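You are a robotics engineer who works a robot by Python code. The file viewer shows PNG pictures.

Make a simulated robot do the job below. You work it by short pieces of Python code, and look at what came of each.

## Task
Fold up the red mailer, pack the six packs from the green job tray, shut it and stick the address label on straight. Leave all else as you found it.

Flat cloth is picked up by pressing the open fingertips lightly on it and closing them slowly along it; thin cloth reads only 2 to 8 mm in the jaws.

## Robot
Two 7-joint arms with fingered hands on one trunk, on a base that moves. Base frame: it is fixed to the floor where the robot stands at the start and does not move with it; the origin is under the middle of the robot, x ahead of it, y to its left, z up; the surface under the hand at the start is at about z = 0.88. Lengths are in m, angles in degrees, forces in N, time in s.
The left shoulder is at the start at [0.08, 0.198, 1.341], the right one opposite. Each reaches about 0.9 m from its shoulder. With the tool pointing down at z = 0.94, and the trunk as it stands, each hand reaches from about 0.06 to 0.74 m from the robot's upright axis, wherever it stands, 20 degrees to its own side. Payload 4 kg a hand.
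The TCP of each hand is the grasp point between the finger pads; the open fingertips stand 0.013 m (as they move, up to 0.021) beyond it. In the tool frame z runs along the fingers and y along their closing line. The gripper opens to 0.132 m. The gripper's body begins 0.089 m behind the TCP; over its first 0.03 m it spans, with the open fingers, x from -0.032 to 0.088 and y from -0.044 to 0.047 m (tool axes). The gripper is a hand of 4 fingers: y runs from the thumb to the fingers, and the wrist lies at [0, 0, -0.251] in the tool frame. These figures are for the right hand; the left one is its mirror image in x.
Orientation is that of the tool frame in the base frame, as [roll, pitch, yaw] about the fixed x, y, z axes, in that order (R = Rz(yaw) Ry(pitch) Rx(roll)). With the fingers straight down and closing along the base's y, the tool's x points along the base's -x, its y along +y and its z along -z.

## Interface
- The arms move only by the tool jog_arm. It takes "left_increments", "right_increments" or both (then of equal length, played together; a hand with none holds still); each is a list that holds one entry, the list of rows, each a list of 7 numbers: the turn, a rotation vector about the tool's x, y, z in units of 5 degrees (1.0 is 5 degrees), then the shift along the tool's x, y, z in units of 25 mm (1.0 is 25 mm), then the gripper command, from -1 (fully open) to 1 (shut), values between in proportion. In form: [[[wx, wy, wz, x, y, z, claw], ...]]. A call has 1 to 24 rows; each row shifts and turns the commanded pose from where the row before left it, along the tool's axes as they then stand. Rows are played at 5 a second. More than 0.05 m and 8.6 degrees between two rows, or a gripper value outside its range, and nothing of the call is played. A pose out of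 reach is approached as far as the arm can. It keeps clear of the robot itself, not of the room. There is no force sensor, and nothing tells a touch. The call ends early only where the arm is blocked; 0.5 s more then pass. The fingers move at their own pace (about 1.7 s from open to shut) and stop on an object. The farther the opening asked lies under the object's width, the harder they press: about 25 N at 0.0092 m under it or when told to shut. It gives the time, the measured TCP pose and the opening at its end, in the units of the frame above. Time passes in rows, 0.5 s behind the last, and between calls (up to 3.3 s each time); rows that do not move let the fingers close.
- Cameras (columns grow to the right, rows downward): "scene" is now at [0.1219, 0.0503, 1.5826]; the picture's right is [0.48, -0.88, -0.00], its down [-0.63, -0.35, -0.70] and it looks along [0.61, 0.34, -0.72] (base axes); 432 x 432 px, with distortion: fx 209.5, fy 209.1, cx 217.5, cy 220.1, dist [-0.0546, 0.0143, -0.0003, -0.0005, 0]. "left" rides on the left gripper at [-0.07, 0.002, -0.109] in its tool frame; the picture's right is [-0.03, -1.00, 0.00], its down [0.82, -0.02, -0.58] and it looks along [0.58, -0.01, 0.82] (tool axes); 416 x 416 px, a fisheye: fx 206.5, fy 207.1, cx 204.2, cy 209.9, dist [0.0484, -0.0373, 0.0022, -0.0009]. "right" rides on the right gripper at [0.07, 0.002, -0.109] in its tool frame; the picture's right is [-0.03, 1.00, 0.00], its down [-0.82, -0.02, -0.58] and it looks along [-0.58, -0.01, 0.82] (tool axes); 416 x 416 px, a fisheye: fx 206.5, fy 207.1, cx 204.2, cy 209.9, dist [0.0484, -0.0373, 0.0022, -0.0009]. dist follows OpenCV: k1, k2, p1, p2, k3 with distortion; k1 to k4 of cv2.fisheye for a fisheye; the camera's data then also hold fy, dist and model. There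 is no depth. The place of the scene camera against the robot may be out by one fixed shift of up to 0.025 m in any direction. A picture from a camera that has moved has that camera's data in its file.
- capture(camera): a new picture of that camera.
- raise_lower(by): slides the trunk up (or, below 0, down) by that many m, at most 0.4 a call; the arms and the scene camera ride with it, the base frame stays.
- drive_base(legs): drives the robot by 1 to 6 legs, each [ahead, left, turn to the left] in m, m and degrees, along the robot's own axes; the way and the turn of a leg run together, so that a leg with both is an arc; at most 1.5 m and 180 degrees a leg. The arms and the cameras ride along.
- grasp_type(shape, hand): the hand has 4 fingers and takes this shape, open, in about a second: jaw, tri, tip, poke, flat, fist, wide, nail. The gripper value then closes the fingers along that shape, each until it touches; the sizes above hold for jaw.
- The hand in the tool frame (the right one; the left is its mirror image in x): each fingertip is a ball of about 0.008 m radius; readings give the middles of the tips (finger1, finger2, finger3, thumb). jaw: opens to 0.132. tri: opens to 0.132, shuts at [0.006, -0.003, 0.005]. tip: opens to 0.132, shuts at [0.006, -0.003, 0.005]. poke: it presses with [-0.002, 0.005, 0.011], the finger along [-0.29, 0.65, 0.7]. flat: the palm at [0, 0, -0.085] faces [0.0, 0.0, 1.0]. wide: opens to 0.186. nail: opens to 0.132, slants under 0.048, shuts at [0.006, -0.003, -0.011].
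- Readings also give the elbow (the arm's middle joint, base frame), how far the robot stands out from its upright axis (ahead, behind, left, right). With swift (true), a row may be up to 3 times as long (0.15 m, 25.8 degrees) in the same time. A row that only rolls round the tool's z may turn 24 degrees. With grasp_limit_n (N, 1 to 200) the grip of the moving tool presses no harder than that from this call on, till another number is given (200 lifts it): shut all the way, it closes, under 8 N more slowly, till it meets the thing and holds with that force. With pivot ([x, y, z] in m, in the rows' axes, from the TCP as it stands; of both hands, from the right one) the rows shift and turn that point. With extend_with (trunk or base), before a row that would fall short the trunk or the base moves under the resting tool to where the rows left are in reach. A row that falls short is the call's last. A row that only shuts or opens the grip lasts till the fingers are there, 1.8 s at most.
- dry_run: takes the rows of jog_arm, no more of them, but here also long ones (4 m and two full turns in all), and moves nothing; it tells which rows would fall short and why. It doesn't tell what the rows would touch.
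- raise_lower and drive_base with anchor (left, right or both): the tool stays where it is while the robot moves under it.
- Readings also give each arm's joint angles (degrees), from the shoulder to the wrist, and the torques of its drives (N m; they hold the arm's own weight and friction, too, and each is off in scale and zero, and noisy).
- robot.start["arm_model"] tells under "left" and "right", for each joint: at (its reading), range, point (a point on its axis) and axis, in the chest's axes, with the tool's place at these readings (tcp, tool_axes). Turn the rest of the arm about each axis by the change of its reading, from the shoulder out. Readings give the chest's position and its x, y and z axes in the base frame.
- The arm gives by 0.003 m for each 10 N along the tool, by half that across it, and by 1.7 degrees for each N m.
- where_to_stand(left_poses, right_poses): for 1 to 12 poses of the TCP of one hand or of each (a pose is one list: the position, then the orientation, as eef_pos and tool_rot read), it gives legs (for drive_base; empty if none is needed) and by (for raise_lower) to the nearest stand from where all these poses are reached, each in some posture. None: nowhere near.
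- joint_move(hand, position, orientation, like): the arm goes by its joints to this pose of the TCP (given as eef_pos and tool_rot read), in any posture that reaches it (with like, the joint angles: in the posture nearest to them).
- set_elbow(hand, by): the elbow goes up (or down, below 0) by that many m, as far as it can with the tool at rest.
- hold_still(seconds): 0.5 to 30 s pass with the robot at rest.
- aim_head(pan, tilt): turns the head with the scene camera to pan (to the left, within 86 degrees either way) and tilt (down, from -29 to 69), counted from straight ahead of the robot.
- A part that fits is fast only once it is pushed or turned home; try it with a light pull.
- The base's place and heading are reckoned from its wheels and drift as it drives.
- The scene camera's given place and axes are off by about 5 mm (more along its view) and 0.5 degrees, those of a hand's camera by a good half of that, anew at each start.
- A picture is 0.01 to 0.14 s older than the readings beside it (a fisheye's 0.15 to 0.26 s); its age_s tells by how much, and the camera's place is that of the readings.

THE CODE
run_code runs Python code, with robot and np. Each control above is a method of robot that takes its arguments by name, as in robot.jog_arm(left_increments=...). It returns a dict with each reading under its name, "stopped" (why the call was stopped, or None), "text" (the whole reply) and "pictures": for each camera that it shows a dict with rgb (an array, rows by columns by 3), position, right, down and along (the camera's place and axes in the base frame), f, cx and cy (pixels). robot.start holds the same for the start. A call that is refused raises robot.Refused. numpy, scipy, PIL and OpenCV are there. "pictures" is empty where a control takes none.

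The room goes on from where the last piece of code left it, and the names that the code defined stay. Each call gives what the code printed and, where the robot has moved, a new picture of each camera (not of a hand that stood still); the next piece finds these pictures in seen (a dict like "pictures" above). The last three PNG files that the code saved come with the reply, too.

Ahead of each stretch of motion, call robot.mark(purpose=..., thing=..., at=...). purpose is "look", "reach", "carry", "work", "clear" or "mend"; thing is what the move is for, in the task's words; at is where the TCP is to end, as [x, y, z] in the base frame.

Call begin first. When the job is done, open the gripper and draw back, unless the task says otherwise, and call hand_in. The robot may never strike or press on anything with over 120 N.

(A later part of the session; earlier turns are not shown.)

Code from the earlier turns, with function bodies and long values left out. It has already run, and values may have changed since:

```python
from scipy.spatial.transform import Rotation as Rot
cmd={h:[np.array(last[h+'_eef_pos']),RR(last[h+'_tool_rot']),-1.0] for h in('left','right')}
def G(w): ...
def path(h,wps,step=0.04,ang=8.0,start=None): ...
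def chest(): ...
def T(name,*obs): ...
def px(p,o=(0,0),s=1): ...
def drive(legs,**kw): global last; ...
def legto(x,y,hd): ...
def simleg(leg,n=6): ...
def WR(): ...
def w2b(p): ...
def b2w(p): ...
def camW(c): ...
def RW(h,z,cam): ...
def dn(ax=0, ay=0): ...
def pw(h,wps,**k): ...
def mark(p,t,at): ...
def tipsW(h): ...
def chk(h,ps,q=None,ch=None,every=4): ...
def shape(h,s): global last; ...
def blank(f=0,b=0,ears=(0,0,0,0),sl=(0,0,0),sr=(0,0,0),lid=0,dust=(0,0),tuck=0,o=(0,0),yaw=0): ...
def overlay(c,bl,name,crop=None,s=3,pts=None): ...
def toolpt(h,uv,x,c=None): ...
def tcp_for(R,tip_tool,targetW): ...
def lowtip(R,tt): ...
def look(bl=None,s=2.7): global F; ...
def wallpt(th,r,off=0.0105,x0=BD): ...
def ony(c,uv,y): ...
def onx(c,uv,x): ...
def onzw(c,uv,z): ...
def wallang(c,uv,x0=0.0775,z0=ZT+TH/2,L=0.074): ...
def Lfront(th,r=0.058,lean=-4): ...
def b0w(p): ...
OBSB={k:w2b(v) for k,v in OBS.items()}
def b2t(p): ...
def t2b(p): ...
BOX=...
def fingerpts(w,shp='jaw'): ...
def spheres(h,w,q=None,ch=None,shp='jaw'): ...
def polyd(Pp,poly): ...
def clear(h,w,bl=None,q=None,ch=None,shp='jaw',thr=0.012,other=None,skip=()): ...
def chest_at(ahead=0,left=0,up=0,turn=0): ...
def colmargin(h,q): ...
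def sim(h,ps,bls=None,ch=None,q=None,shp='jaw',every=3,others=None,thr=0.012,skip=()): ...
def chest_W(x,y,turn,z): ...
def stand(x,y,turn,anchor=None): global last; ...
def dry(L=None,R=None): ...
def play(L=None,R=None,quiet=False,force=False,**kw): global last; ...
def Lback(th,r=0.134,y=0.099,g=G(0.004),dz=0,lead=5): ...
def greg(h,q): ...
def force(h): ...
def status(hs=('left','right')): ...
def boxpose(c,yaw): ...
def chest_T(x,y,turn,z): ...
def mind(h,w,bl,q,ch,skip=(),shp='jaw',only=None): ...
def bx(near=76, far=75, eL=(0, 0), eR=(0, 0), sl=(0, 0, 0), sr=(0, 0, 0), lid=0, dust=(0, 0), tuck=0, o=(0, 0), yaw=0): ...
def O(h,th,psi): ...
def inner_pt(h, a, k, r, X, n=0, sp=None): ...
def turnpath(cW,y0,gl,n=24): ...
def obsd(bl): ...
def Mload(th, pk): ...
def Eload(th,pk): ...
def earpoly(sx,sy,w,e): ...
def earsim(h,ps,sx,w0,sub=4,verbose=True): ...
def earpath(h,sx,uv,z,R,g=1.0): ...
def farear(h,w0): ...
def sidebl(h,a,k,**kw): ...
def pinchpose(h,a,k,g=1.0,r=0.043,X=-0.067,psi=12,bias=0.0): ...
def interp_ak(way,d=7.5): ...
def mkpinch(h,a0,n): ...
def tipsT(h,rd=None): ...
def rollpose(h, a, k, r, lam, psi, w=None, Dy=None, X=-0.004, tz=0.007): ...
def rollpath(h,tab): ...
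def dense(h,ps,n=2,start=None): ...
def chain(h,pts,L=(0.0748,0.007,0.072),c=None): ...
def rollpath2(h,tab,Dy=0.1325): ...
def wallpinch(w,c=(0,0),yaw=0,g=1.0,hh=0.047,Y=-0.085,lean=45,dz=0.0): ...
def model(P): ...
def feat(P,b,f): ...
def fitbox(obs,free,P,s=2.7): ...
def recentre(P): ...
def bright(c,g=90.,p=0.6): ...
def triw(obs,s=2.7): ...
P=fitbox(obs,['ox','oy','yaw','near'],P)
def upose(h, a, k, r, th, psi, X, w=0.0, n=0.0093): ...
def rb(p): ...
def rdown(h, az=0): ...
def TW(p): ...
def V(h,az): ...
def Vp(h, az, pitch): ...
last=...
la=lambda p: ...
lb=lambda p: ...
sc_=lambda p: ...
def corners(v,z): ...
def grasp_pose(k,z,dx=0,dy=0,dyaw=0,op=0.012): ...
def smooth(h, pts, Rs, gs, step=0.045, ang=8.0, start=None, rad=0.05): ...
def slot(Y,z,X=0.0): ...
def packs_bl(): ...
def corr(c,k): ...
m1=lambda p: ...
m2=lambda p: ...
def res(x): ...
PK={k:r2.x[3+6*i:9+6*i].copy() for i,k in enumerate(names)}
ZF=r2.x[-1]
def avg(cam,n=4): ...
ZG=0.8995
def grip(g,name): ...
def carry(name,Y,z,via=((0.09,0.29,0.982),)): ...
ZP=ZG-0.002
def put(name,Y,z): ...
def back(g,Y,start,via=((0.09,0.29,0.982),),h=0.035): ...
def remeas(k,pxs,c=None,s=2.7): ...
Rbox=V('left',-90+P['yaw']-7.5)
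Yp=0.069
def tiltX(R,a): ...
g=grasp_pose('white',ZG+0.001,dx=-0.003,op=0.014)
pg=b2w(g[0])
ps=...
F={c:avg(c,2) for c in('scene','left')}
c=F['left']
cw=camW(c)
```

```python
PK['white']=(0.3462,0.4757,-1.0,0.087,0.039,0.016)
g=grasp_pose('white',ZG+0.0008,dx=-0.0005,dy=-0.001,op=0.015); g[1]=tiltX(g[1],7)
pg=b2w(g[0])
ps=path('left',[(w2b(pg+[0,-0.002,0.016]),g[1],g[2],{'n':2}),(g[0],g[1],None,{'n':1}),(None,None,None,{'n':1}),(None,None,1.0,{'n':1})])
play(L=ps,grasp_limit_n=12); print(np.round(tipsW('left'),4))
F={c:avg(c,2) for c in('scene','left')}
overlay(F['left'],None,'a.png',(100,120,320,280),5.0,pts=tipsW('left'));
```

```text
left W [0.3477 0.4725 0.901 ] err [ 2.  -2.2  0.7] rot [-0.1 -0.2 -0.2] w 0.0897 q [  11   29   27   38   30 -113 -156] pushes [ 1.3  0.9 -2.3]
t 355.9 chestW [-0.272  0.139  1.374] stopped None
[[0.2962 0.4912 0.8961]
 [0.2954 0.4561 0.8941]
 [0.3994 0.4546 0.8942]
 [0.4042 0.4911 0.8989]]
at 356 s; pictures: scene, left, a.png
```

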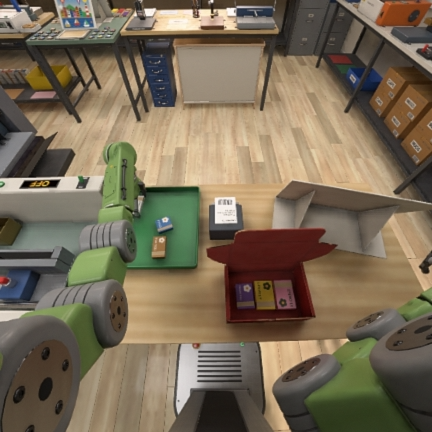

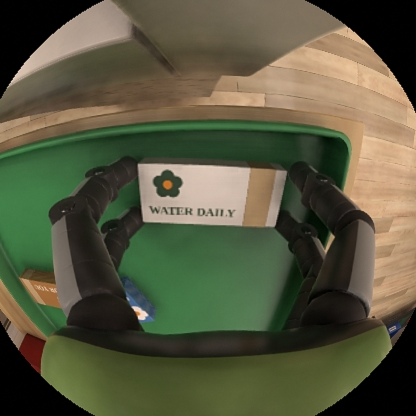

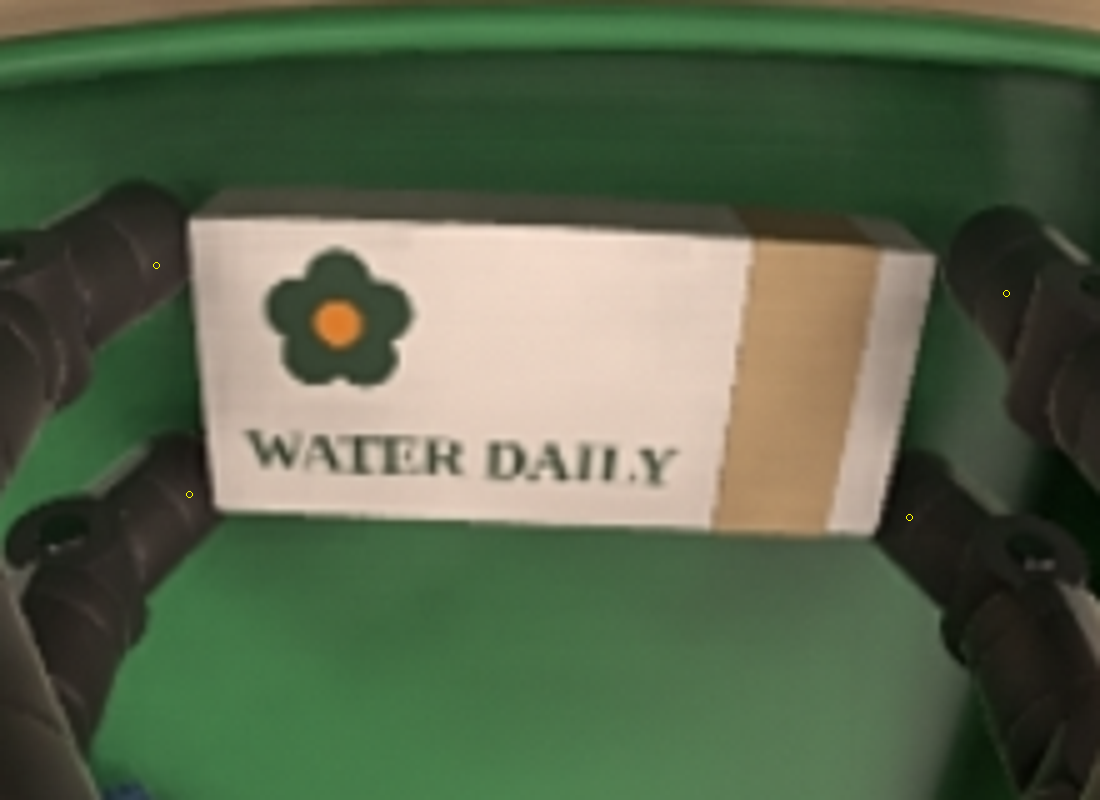

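```python
r=robot.capture(camera='left'); print({k:v for k,v in r.items() if k.startswith('left') and 'torq' not in k})
F={c:avg(c,2) for c in('left',)}
overlay(F['left'],None,'a.png',(40,100,400,340),3.2);
```

```text
{}
at 356 s; pictures: a.png
```

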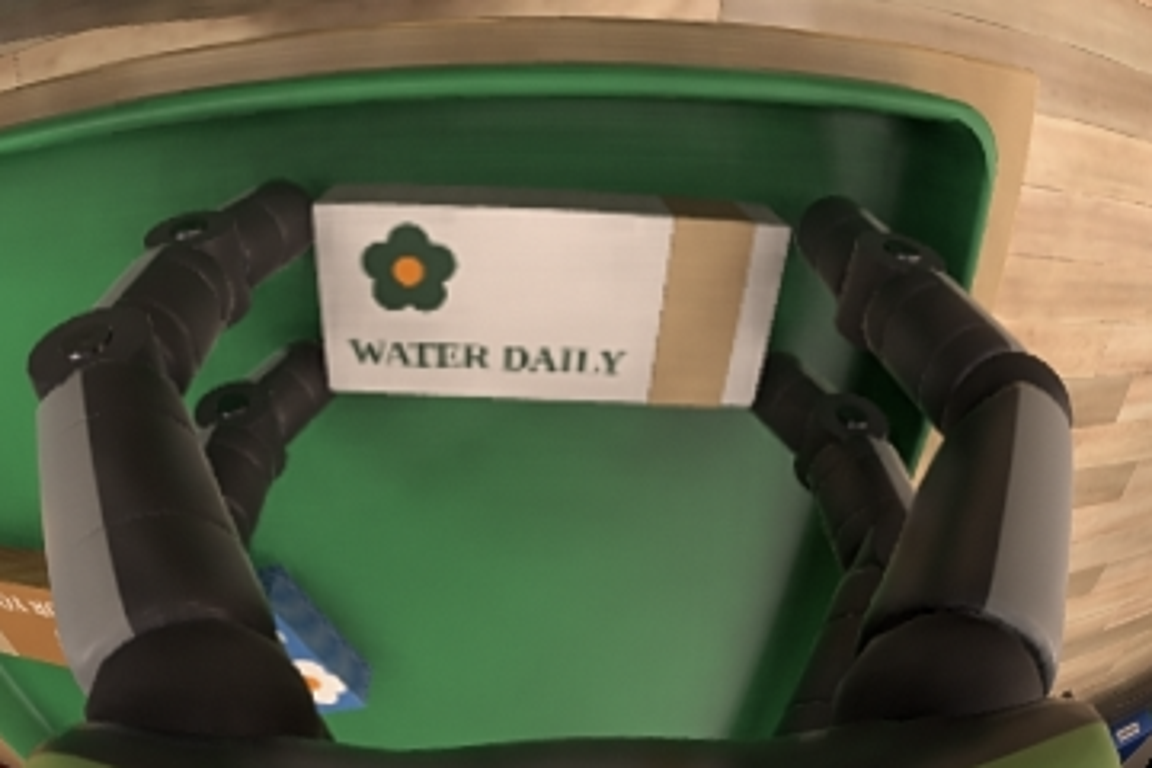

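```python
mark('carry','white pack',slot(-0.064,ZP+0.019))
pg=b2w(cmd['left'][0])
play(L=pw('left',[(pg+[-0.002,-0.001,0.006],None,None,{'n':1}),(pg+[-0.005,-0.003,0.016],None,None,{'n':1})]))
F={c:avg(c,2) for c in('scene','left')}
overlay(F['left'],None,'a.png',(40,100,400,340),3.2,pts=tipsW('left'));print(np.round(tipsW('left'),4))
```

```text
left W [0.3418 0.4709 0.9156] err [ 1.1 -0.8 -0.7] rot [-0.  -0.3 -0.1] w 0.0844 q [  11   26   31   40   33 -118 -154] pushes [0.1 0.3 0.5]
t 356.8 chestW [-0.271  0.139  1.374] stopped None
[[0.2933 0.4907 0.9111]
 [0.2915 0.4547 0.9087]
 [0.3911 0.4521 0.9092]
 [0.3935 0.4888 0.9121]]
at 357 s; pictures: scene, left, a.png
```

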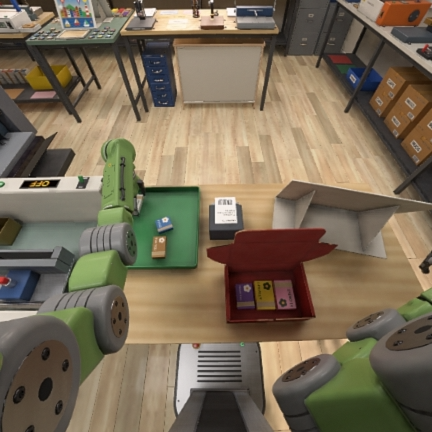

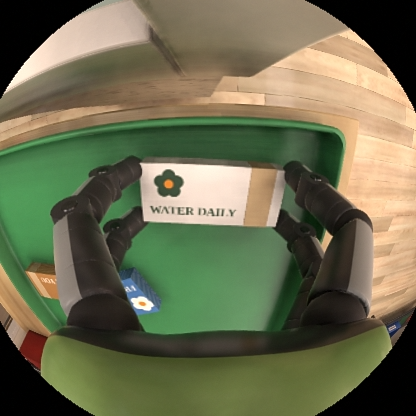

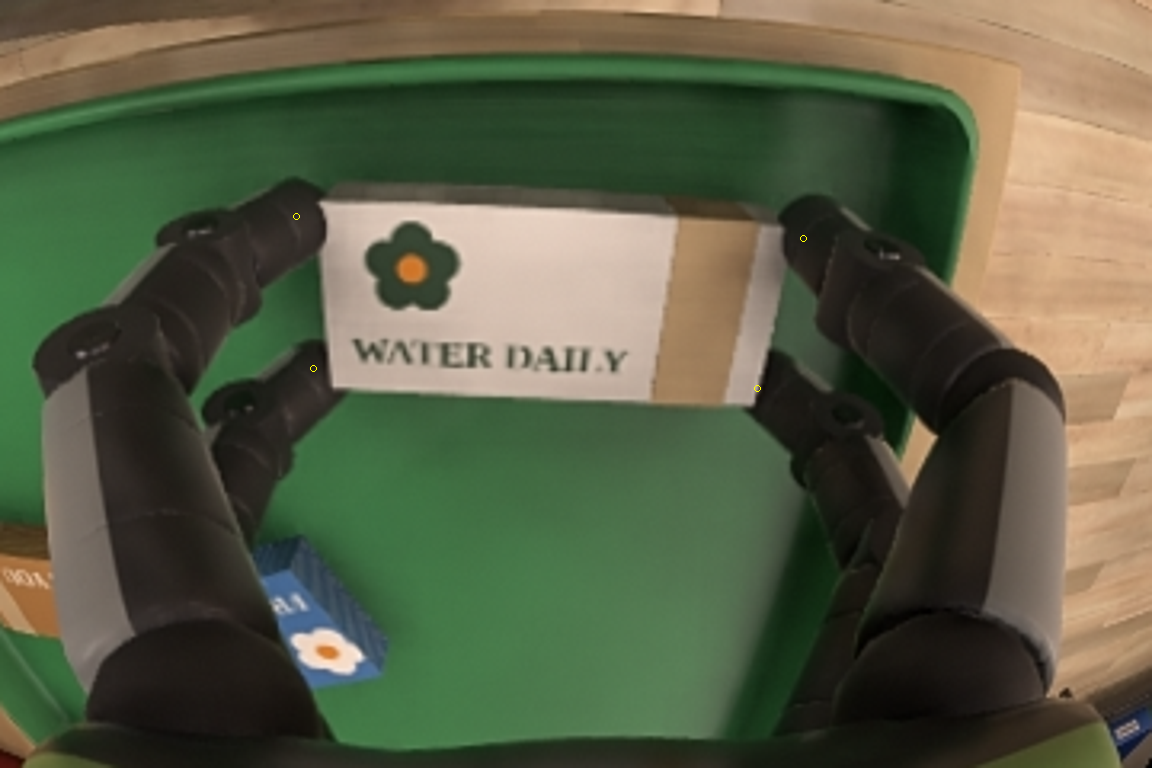

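```python
Rbox=tiltX(V('left',-90+P['yaw']),7); Yp=-0.064
pg=b2w(cmd['left'][0])
ps=smooth('left',[pg+[-0.015,-0.025,0.055],(0.09,0.30,0.984),slot(0.235,0.987,-0.004),slot(Yp,0.987,-0.001),slot(Yp,0.945,0.0)],[cmd['left'][1],None,None,Rbox,None],[None]*5,rad=0.04)
print(len(ps)); play(L=ps)
F={c:avg(c,2) for c in('scene','left')}
overlay(F['left'],None,'a.png',None,2.4); print(np.round(tipsW('left'),4))
```

```text
18
left W [-0.0027 -0.0644  0.9431] err [-1.  -1.4 -1.9] rot [-0.1 -0.2 -0.1] w 0.0841 q [ -66   -3   70   33   47 -135  -63] pushes [-1.2  1.5  2.3]
t 361.4 chestW [-0.271  0.135  1.374] stopped None
[[-0.0517 -0.0476  0.9394]
 [-0.0523 -0.0825  0.9361]
 [ 0.0473 -0.0813  0.9368]
 [ 0.0483 -0.0446  0.9396]]
at 361 s; pictures: scene, left, a.png
```

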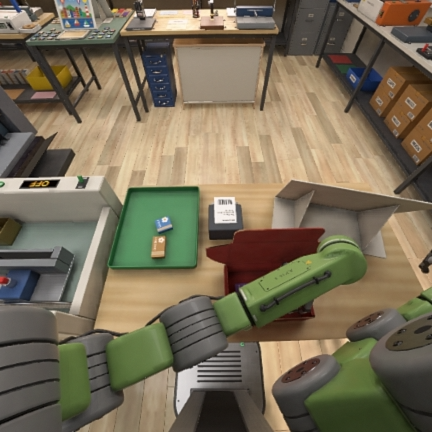

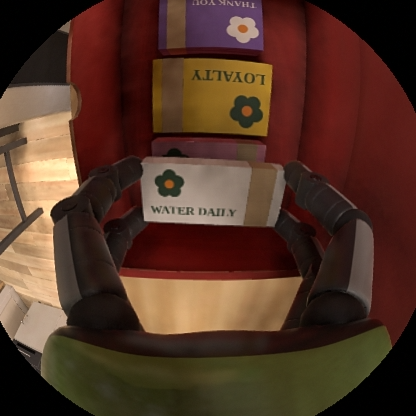

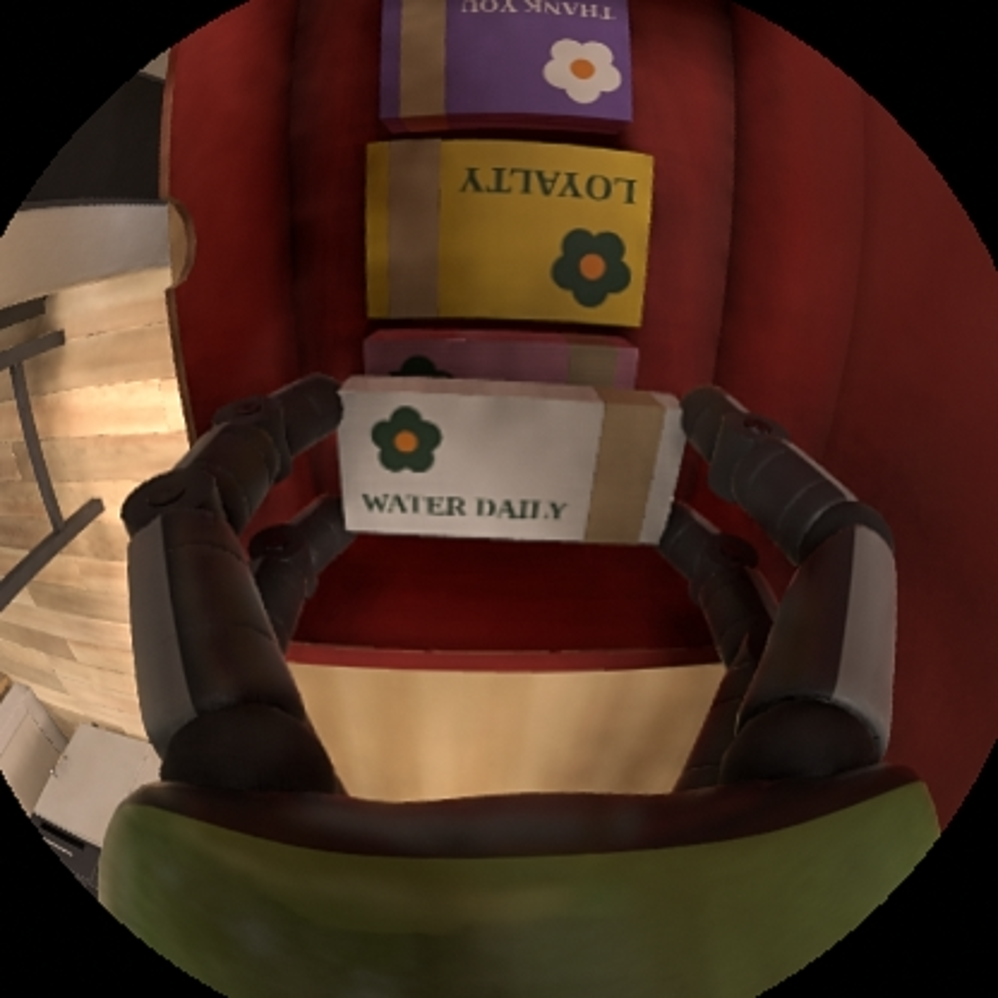

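```python
ps=pw('left',[(slot(Yp,0.928),Rbox,1.0,{'n':1}),(slot(Yp,0.9185),Rbox,1.0,{'n':1})])
ps+=path('left',[(None,None,G(0.095),{'n':1})],start=ps[-1]); play(L=ps)
g=grasp_pose('brown',ZG-0.0005,dx=-0.002,op=0.014)
pg=b2w(g[0]); mark('reach','brown pack',pg)
ps=smooth('left',[slot(Yp,0.99,0.0),slot(0.235,0.985,-0.004),(0.08,0.30,0.982),pg+[0,0,0.07],pg+[0,0,0.035]],[Rbox,V('left',-90+P['yaw']),None,g[1],None],[None,None,None,g[2],None],rad=0.04)
print(len(ps)); play(L=ps)
F={c:avg(c,2) for c in('scene','left')}
overlay(F['left'],packs_bl(),'a.png',None,2.7); overlay(F['scene'],None,'c.png',(80,130,330,380),4.2);
```

```text
left W [-0.0017 -0.063   0.9184] err [ 0.  -0.  -0.1] rot [ 0.1 -0.1 -0. ] w 0.0936 q [ -66   -2   66   34   44 -131  -66] pushes [ 0.4 -0.4 -0.4]
t 363.0 chestW [-0.272  0.136  1.374] stopped None
14
left W [0.1608 0.3551 0.9325] err [-0.7  0.6 -1.5] rot [ 0.1  0.1 -0.2] w 0.0913 q [   3  -29   68   69   53 -139 -126] pushes [-0.7  0.   0.6]
t 367.0 chestW [-0.271  0.138  1.377] stopped None
at 367 s; pictures: scene, left, a.png, c.png
```

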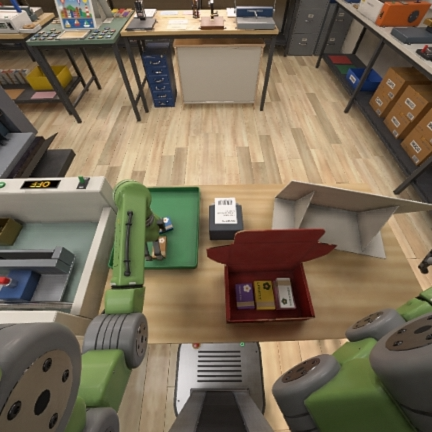

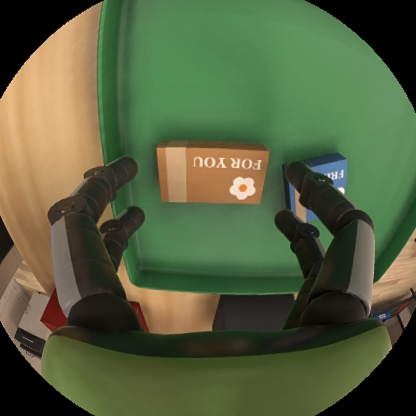

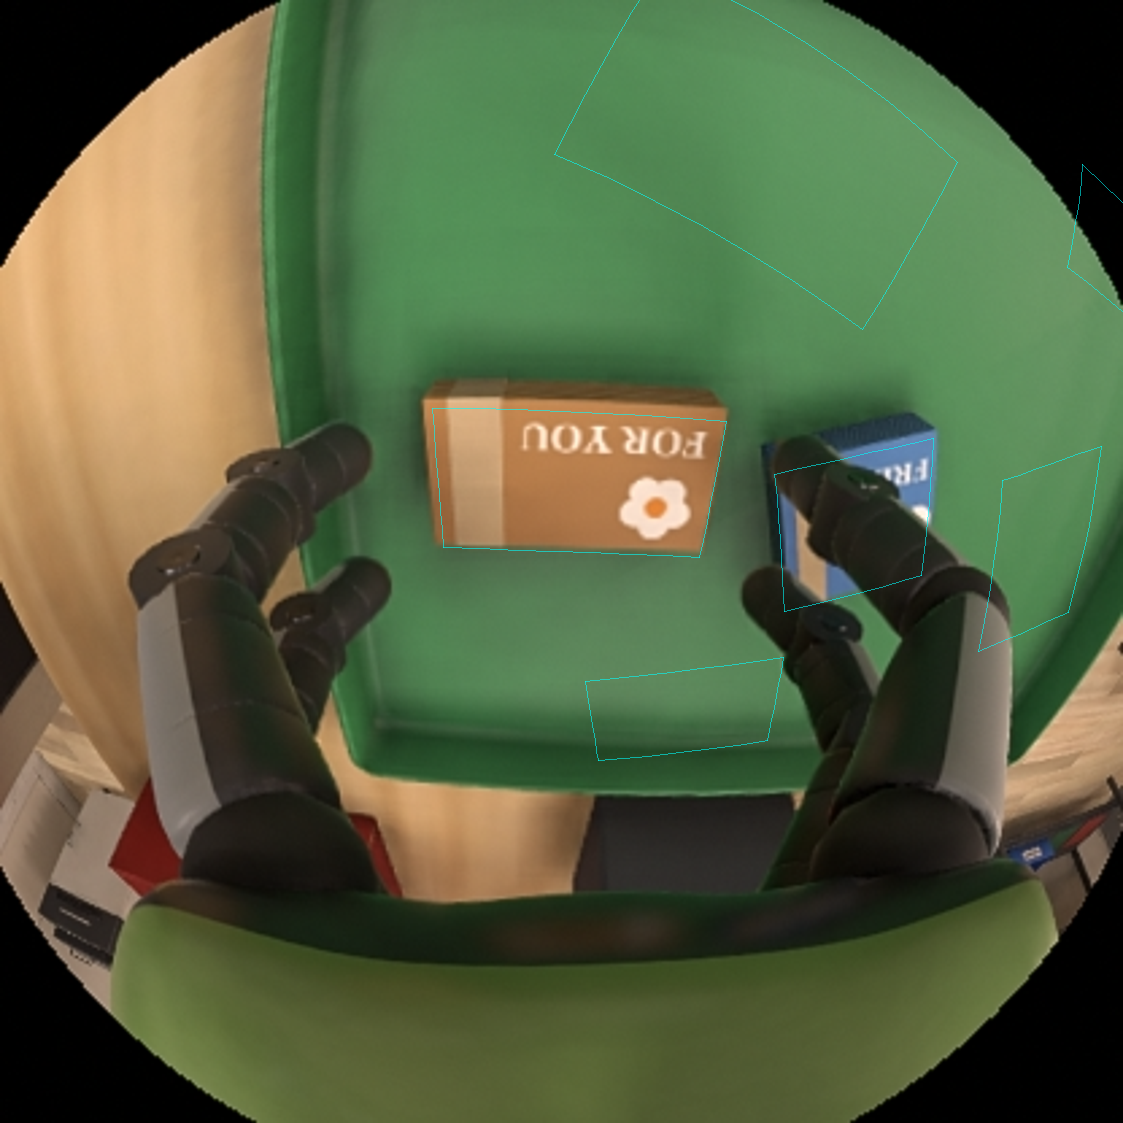

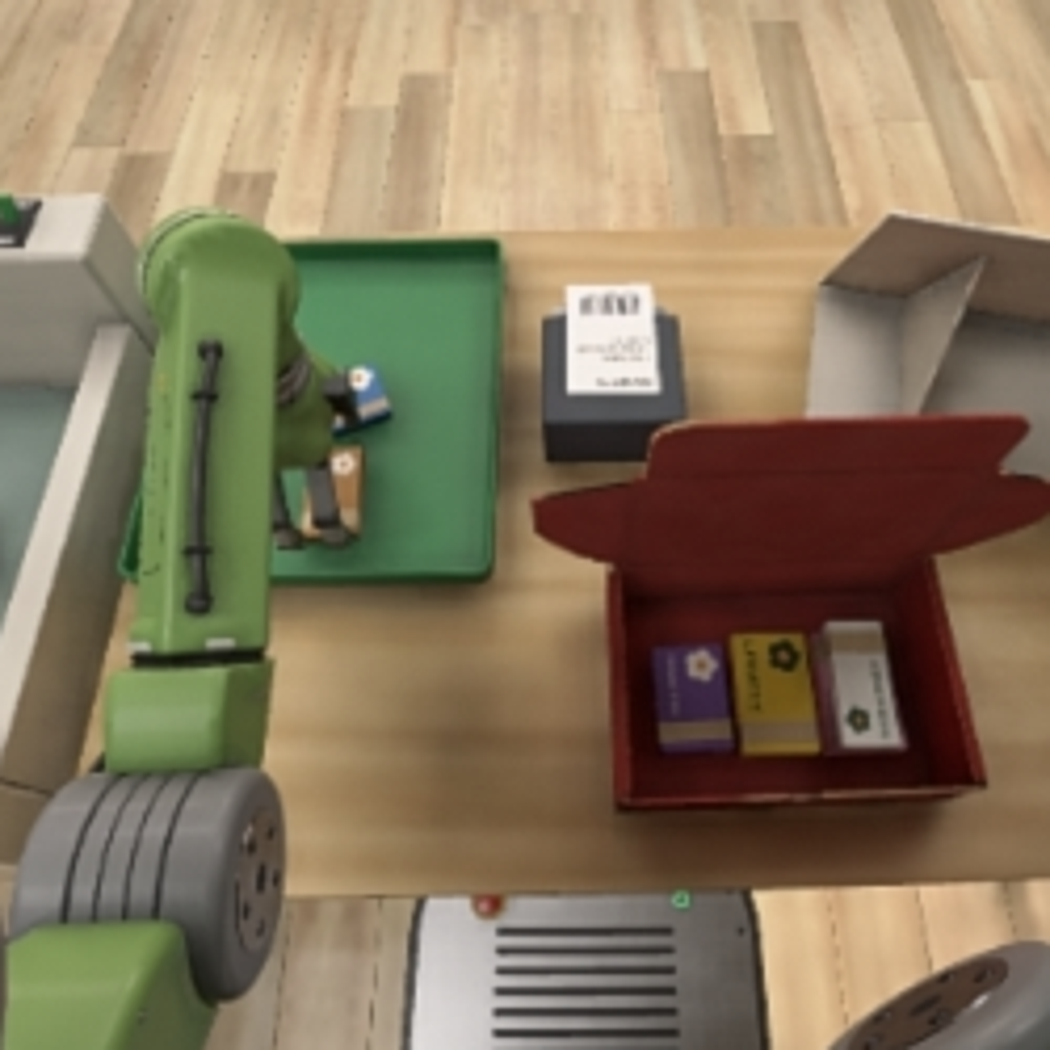

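```python
n=remeas('brown',[(423,398),(727,408),(700,551),(437,544)])
PK['brown']=(0.1625,0.3555,4.5,0.078,0.044,0.016)
g=grasp_pose('brown',ZG-0.0005,dx=-0.001,op=0.010)
grip(g,'brown')
F={c:avg(c,2) for c in('scene','left')}
overlay(F['left'],None,'a.png',(40,100,400,340),3.2,pts=tipsW('left'));
```

```text
brown [0.1621 0.3569] yaw 5.2 5.0 0.0799 0.0457 was (0.1635, 0.3545, 4.5, 0.078, 0.044, 0.016)
left W [0.1615 0.3562 0.8991] err [-0.   0.7  0.1] rot [-0.   0.1 -0.2] w 0.0758 q [   3  -26   61   70   48 -132 -131] pushes [ 0.6  0.6 -2. ]
t 369.2 chestW [-0.272  0.138  1.377] stopped None
[[0.1149 0.3712 0.8944]
 [0.118  0.3354 0.894 ]
 [0.2091 0.3419 0.8938]
 [0.2074 0.3785 0.8942]]
at 369 s; pictures: scene, left, a.png
```

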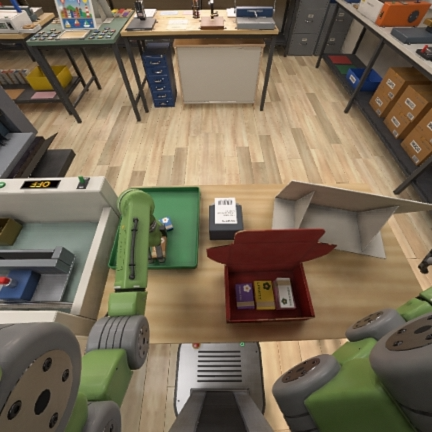

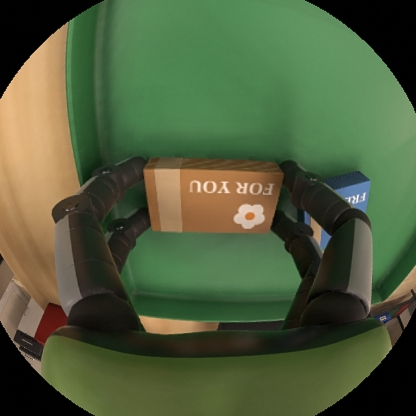

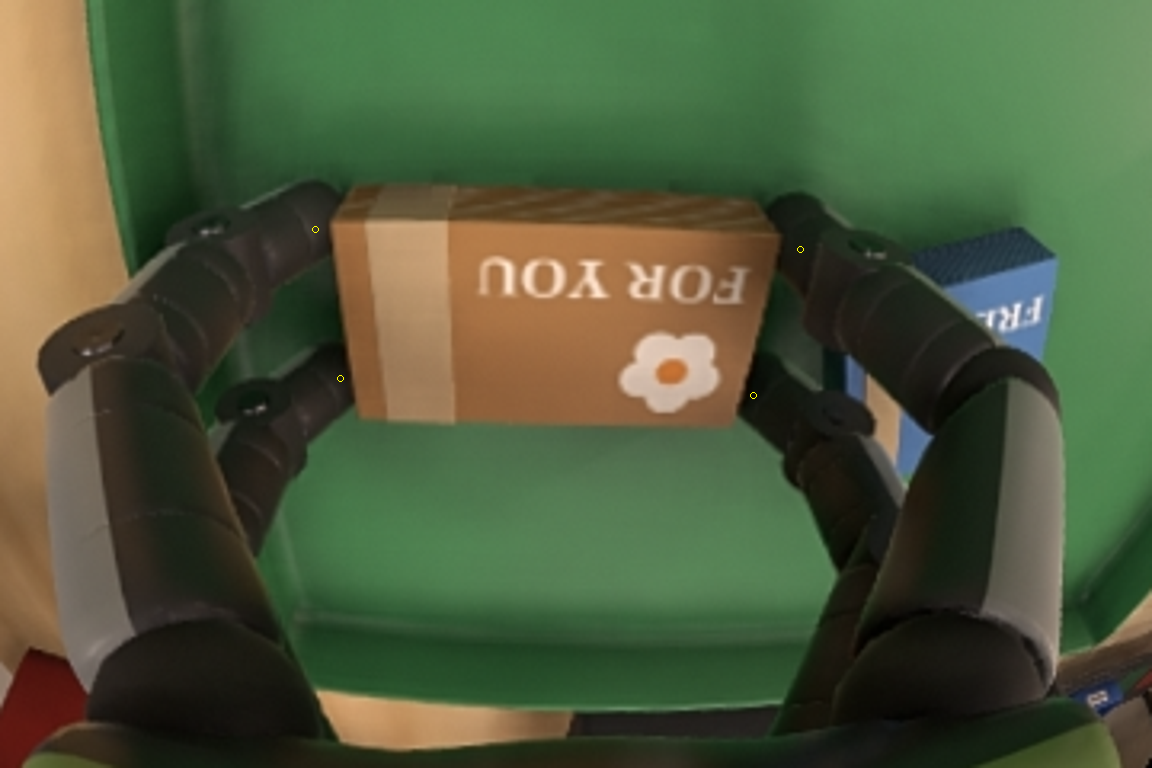

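```python
Rbox=V('left',-90+P['yaw']); Yp=0.001
pg=b2w(cmd['left'][0]); mark('carry','brown pack',slot(Yp,0.917))
ps=smooth('left',[pg+[-0.003,0,0.06],(0.08,0.30,0.982),slot(0.235,0.985,-0.004),slot(Yp,0.985,-0.001),slot(Yp,0.928)],[cmd['left'][1],None,None,Rbox,None],[None]*5,rad=0.04)
ps+=pw('left',[(slot(Yp,0.9168),Rbox,1.0,{'n':2})],start=ps[-1])
ok=play(L=ps)
if ok and abs(last['left_gripper_width']-0.0755)<0.003:
    play(L=path('left',[(None,None,G(0.087),{'n':1})]))
    g=grasp_pose('blue',ZG-0.001,op=0.02)
    pg=b2w(g[0]); mark('reach','blue pack',pg)
    ps=back(g,Yp,cmd['left'],via=((0.09,0.30,0.982),)); print(len(ps)); play(L=ps)
F={c:avg(c,2) for c in('scene','left')}
overlay(F['left'],packs_bl(),'a.png',None,2.7); overlay(F['scene'],None,'c.png',(80,130,330,380),4.2);
```

```text
left W [-0.0039  0.0017  0.9175] err [-0.8 -0.3  0.7] rot [0.3 0.1 0.2] w 0.0745 q [ -60  -26   75   52   45 -127  -73] pushes [0.2 0.1 0.9]
t 372.5 chestW [-0.272  0.136  1.377] stopped None
left W [-0.0042  0.0018  0.9171] err [-1.1 -0.2  0.3] rot [0.2 0.1 0.2] w 0.0849 q [ -60  -26   75   52   45 -127  -73] pushes [ 0.  -0.   0.7]
t 373.6 chestW [-0.273  0.137  1.377] stopped None
14
left W [0.255  0.3518 0.9327] err [-0.6  0.3 -0.8] rot [-0.1  0.2 -0.1] w 0.0731 q [   2   -4   59   51   50 -134 -109] pushes [-0.3  0.   0.2]
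t 376.9 chestW [-0.27   0.139  1.373] stopped None
at 377 s; pictures: scene, left, a.png, c.png
```

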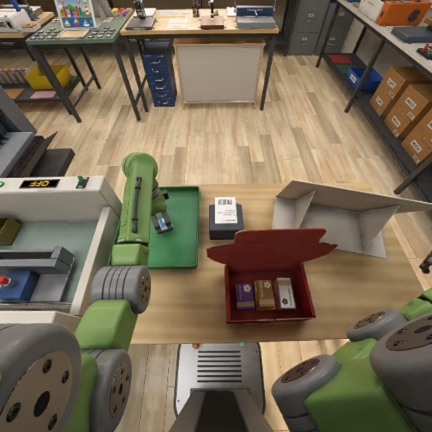

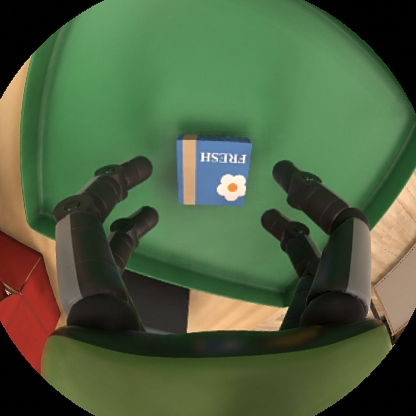

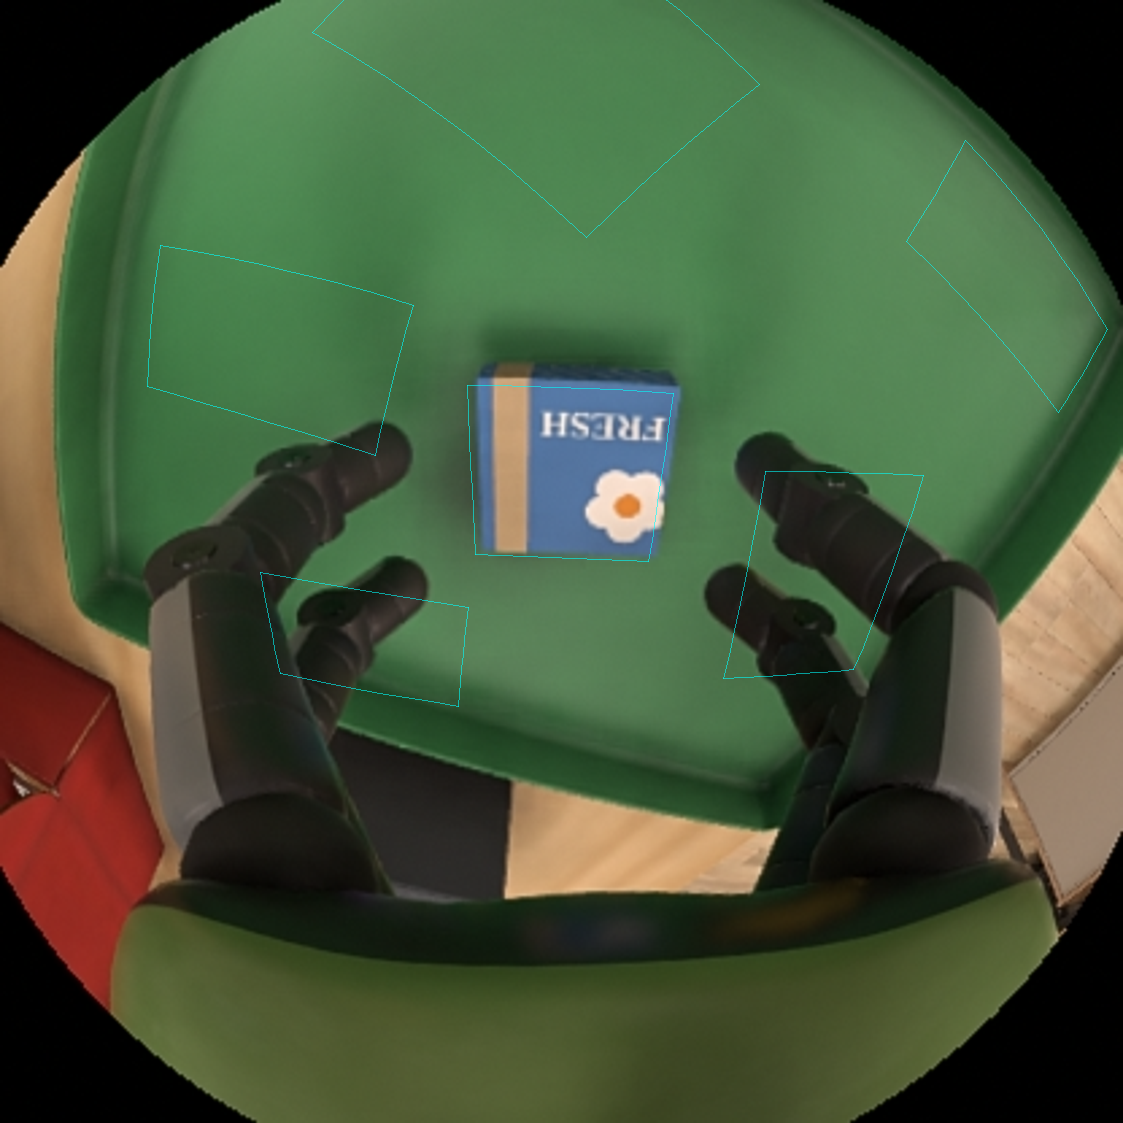

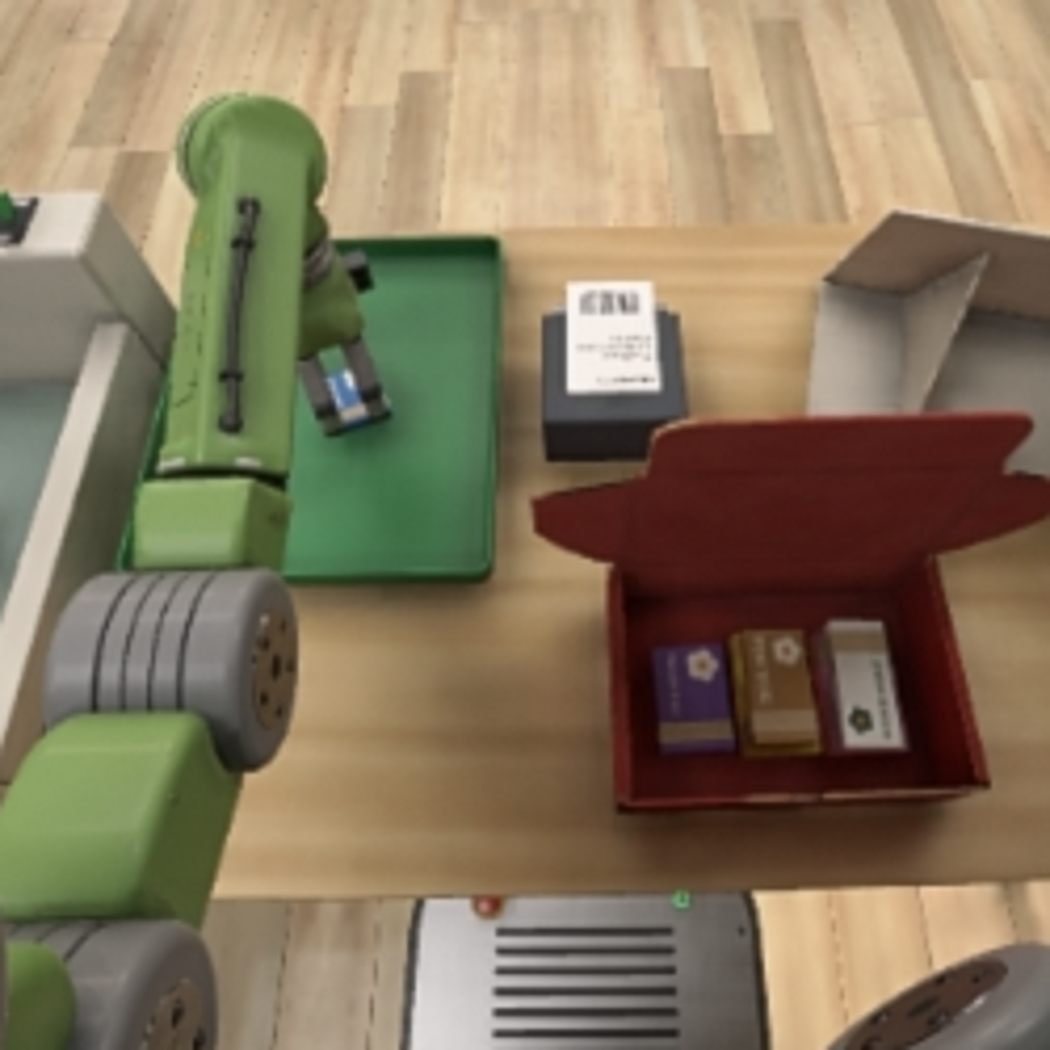

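```python
g=grasp_pose('blue',ZG-0.0008,dx=0.001,dy=0.0015,op=0.02)
grip(g,'blue'); w0=last['left_gripper_width']
if 0.045<w0<0.058:
    Rbox=V('left',-90+P['yaw']); Yp=0.063
    pg=b2w(cmd['left'][0]); mark('carry','blue pack',slot(Yp,0.918))
    ps=smooth('left',[pg+[-0.003,0,0.06],(0.09,0.30,0.982),slot(0.235,0.985,-0.004),slot(Yp,0.985,-0.001),slot(Yp,0.93)],[cmd['left'][1],None,None,Rbox,None],[None]*5,rad=0.04)
    ps+=pw('left',[(slot(Yp,0.9182,-0.001),Rbox,1.0,{'n':2})],start=ps[-1])
    ok=play(L=ps)
F={c:avg(c,2) for c in('scene','left')}
overlay(F['left'],None,'a.png',None,2.4); overlay(F['scene'],None,'c.png',(80,130,330,380),4.2);
```

```text
left W [0.2559 0.3542 0.8985] err [-0.7  1.2 -0.2] rot [-0.1 -0.  -0.1] w 0.0488 q [   2   -4   53   52   45 -126 -114] pushes [ 0.4  0.2 -0.8]
t 379.6 chestW [-0.27   0.138  1.373] stopped None
[[0.2174 0.3569 0.8932]
 [0.2317 0.3243 0.8936]
 [0.2927 0.3506 0.8937]
 [0.2772 0.3834 0.893 ]]
left W [-0.006   0.0654  0.9183] err [-0.7  1.4  0.1] rot [ 0.  -0.1 -0.2] w 0.0488 q [ -56  -39   75   68   47 -130  -76] pushes [-0.5  0.5  1.8]
t 383.1 chestW [-0.273  0.137  1.377] stopped None
at 383 s; pictures: scene, left, a.png, c.png
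```

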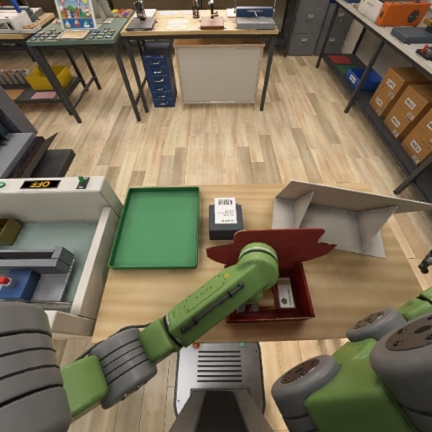

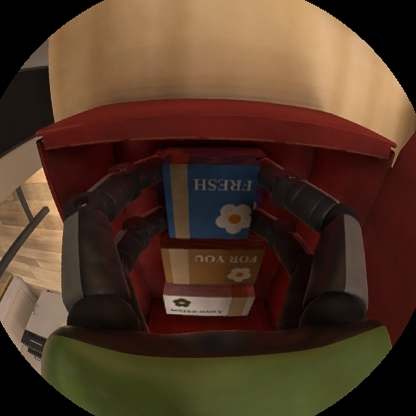

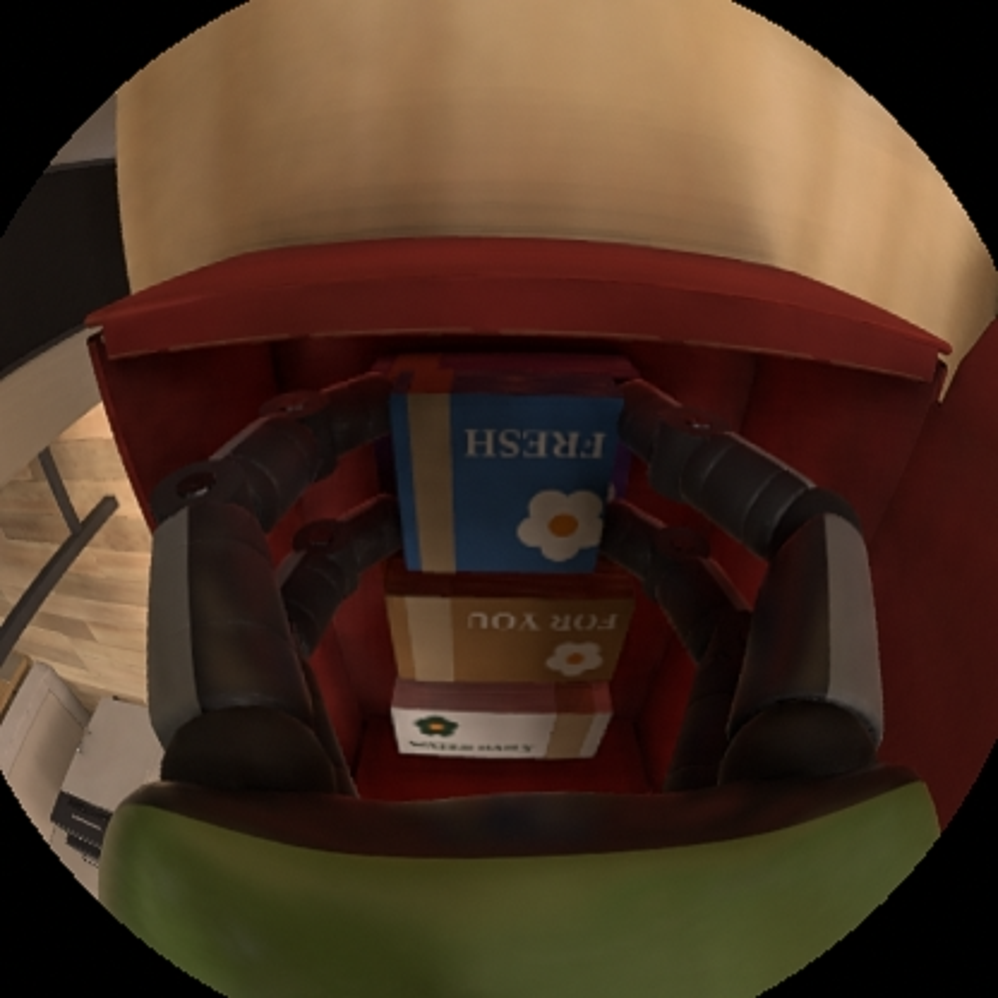

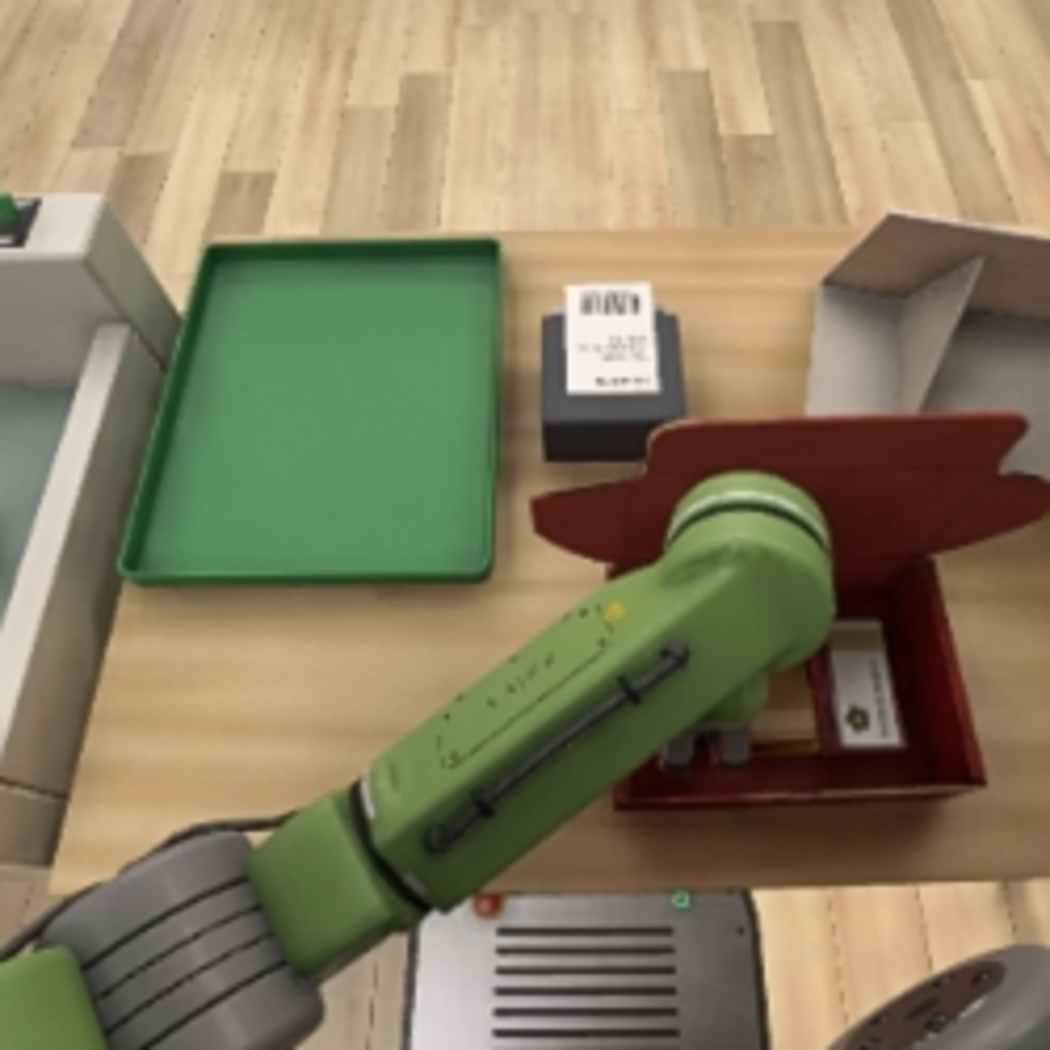

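```python
b=model(dict(P,ox=0,oy=0,yaw=0))
for k in b: print(k,np.round(b[k],4).tolist())
for wd in(0,0.045,0.09): print(wd,np.round(fingerpts(wd,'jaw'),4).tolist())
print(BOX,{k:np.round(b2w(v),3).tolist() for k,v in OBSB.items()})
overlay(F['scene'],{k:v for k,v in model(P).items()},'c.png',(190,215,350,335),7);
```

```text
base [[0.0815, 0.123, 0.8804], [0.0815, -0.123, 0.8804], [-0.0815, -0.123, 0.8804], [-0.0815, 0.123, 0.8804]]
front [[-0.0815, 0.12, 0.8804], [-0.0815, -0.12, 0.8804], [-0.0815, -0.12, 0.9534], [-0.0815, 0.12, 0.9534]]
frontearL [[-0.0815, -0.12, 0.8824], [-0.0065, -0.12, 0.8824], [-0.0065, -0.12, 0.9354], [-0.0315, -0.12, 0.9484], [-0.0815, -0.12, 0.9514]]
frontearR [[-0.0815, 0.12, 0.8824], [-0.0065, 0.12, 0.8824], [-0.0065, 0.12, 0.9354], [-0.0315, 0.12, 0.9484], [-0.0815, 0.12, 0.9514]]
back [[0.0815, 0.12, 0.8804], [0.0815, -0.12, 0.8804], [0.0828, -0.12, 0.9534], [0.0828, 0.12, 0.9534]]
backearL [[0.0815, -0.12, 0.8824], [0.0065, -0.12, 0.8837], [0.0075, -0.12, 0.9367], [0.0327, -0.12, 0.9493], [0.0827, -0.12, 0.9514]]
backearR [[0.0815, 0.12, 0.8824], [0.0065, 0.12, 0.8837], [0.0075, 0.12, 0.9367], [0.0327, 0.12, 0.9493], [0.0827, 0.12, 0.9514]]
lid [[0.0828, 0.112, 0.9534], [0.0828, -0.112, 0.9534], [0.0856, -0.112, 1.1154], [0.0856, 0.112, 1.1154]]
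tuck [[0.0856, 0.108, 1.1154], [0.0856, -0.108, 1.1154], [0.0868, -0.108, 1.1834], [0.0868, 0.108, 1.1834]]
dustL [[0.0828, -0.112, 0.9554], [0.083, -0.137, 0.9654], [0.0834, -0.16, 0.9884], [0.0841, -0.18, 1.0284], [0.085, -0.18, 1.0814], [0.0855, -0.112, 1.1084]]
dustR [[0.0828, 0.112, 0.9554], [0.083, 0.137, 0.9654], [0.0834, 0.16, 0.9884], [0.0841, 0.18, 1.0284], [0.085, 0.18, 1.0814], [0.0855, 0.112, 1.1084]]
outerL [[0.082, -0.123, 0.8804], [-0.082, -0.123, 0.8804], [-0.082, -0.123, 0.9544], [0.082, -0.123, 0.9544]]
innerL [[0.077, -0.116, 0.9544], [-0.077, -0.116, 0.9544], [-0.077, -0.116, 0.8824], [0.077, -0.116, 0.8824]]
outerR [[0.082, 0.123, 0.8804], [-0.082, 0.123, 0.8804], [-0.082, 0.123, 0.9544], [0.082, 0.123, 0.9544]]
innerR [[0.077, 0.116, 0.9544], [-0.077, 0.116, 0.9544], [-0.077, 0.116, 0.8824], [0.077, 0.116, 0.8824]]
0 [[0.025, -0.092, 0.012, 0.0], [0.029, -0.0775, 0.0118, 0.0], [0.0329, -0.063, 0.0117, 0.0], [0.037, -0.048, 0.0115, 1.0], [0.0317, -0.0378, 0.0112, 1.0], [0.0264, -0.0275, 0.0108, 1.0], [0.021, -0.017, 0.0105, 2.0], [0.0167, -0.0097, 0.0098, 2.0], [0.0124, -0.0025, 0.0092, 2.0], [0.008, 0.005, 0.0085, 3.0]]
0.045 [[0.025, -0.092, 0.012, 0.0], [0.0314, -0.0775, 0.0118, 0.0], [0.0379, -0.063, 0.0117, 0.0], [0.0445, -0.048, 0.0115, 1.0], [0.0423, -0.0378, 0.0112, 1.0], [0.04, -0.0275, 0.0108, 1.0], [0.0377, -0.017, 0.0105, 2.0], [0.0353, -0.0097, 0.0098, 2.0], [0.0329, -0.0025, 0.0092, 2.0], [0.0305, 0.005, 0.0085, 3.0]]
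0.09 [[0.025, -0.092, 0.012, 0.0], [0.0339, -0.0775, 0.0118, 0.0], [0.0428, -0.063, 0.0117, 0.0], [0.052, -0.048, 0.0115, 1.0], [0.0528, -0.0378, 0.0112, 1.0], [0.0536, -0.0275, 0.0108, 1.0], [0.0544, -0.017, 0.0105, 2.0], [0.0539, -0.0097, 0.0098, 2.0], [0.0535, -0.0025, 0.0092, 2.0], [0.053, 0.005, 0.0085, 3.0]]
{'table': ((-0.131, 0.5), (-0.49, 0.57), (0.85, 0.8788)), 'disp': ((0.208, 0.325), (0.095, 0.22), (0.87, 0.955)), 'tray': ((0.1, 0.47), (0.262, 0.575), (0.87, 0.915))} {'card': [[0.409, -0.092, 0.878], [0.311, -0.521, 0.878], [0.155, -0.485, 1.15], [0.253, -0.056, 1.15]], 'rib1': [[0.389, -0.179, 0.88], [0.208, -0.138, 0.88], [0.286, -0.156, 1.06]], 'rib2': [[0.331, -0.433, 0.88], [0.15, -0.392, 0.88], [0.228, -0.409, 1.06]]}
at 383 s; pictures: c.png
```

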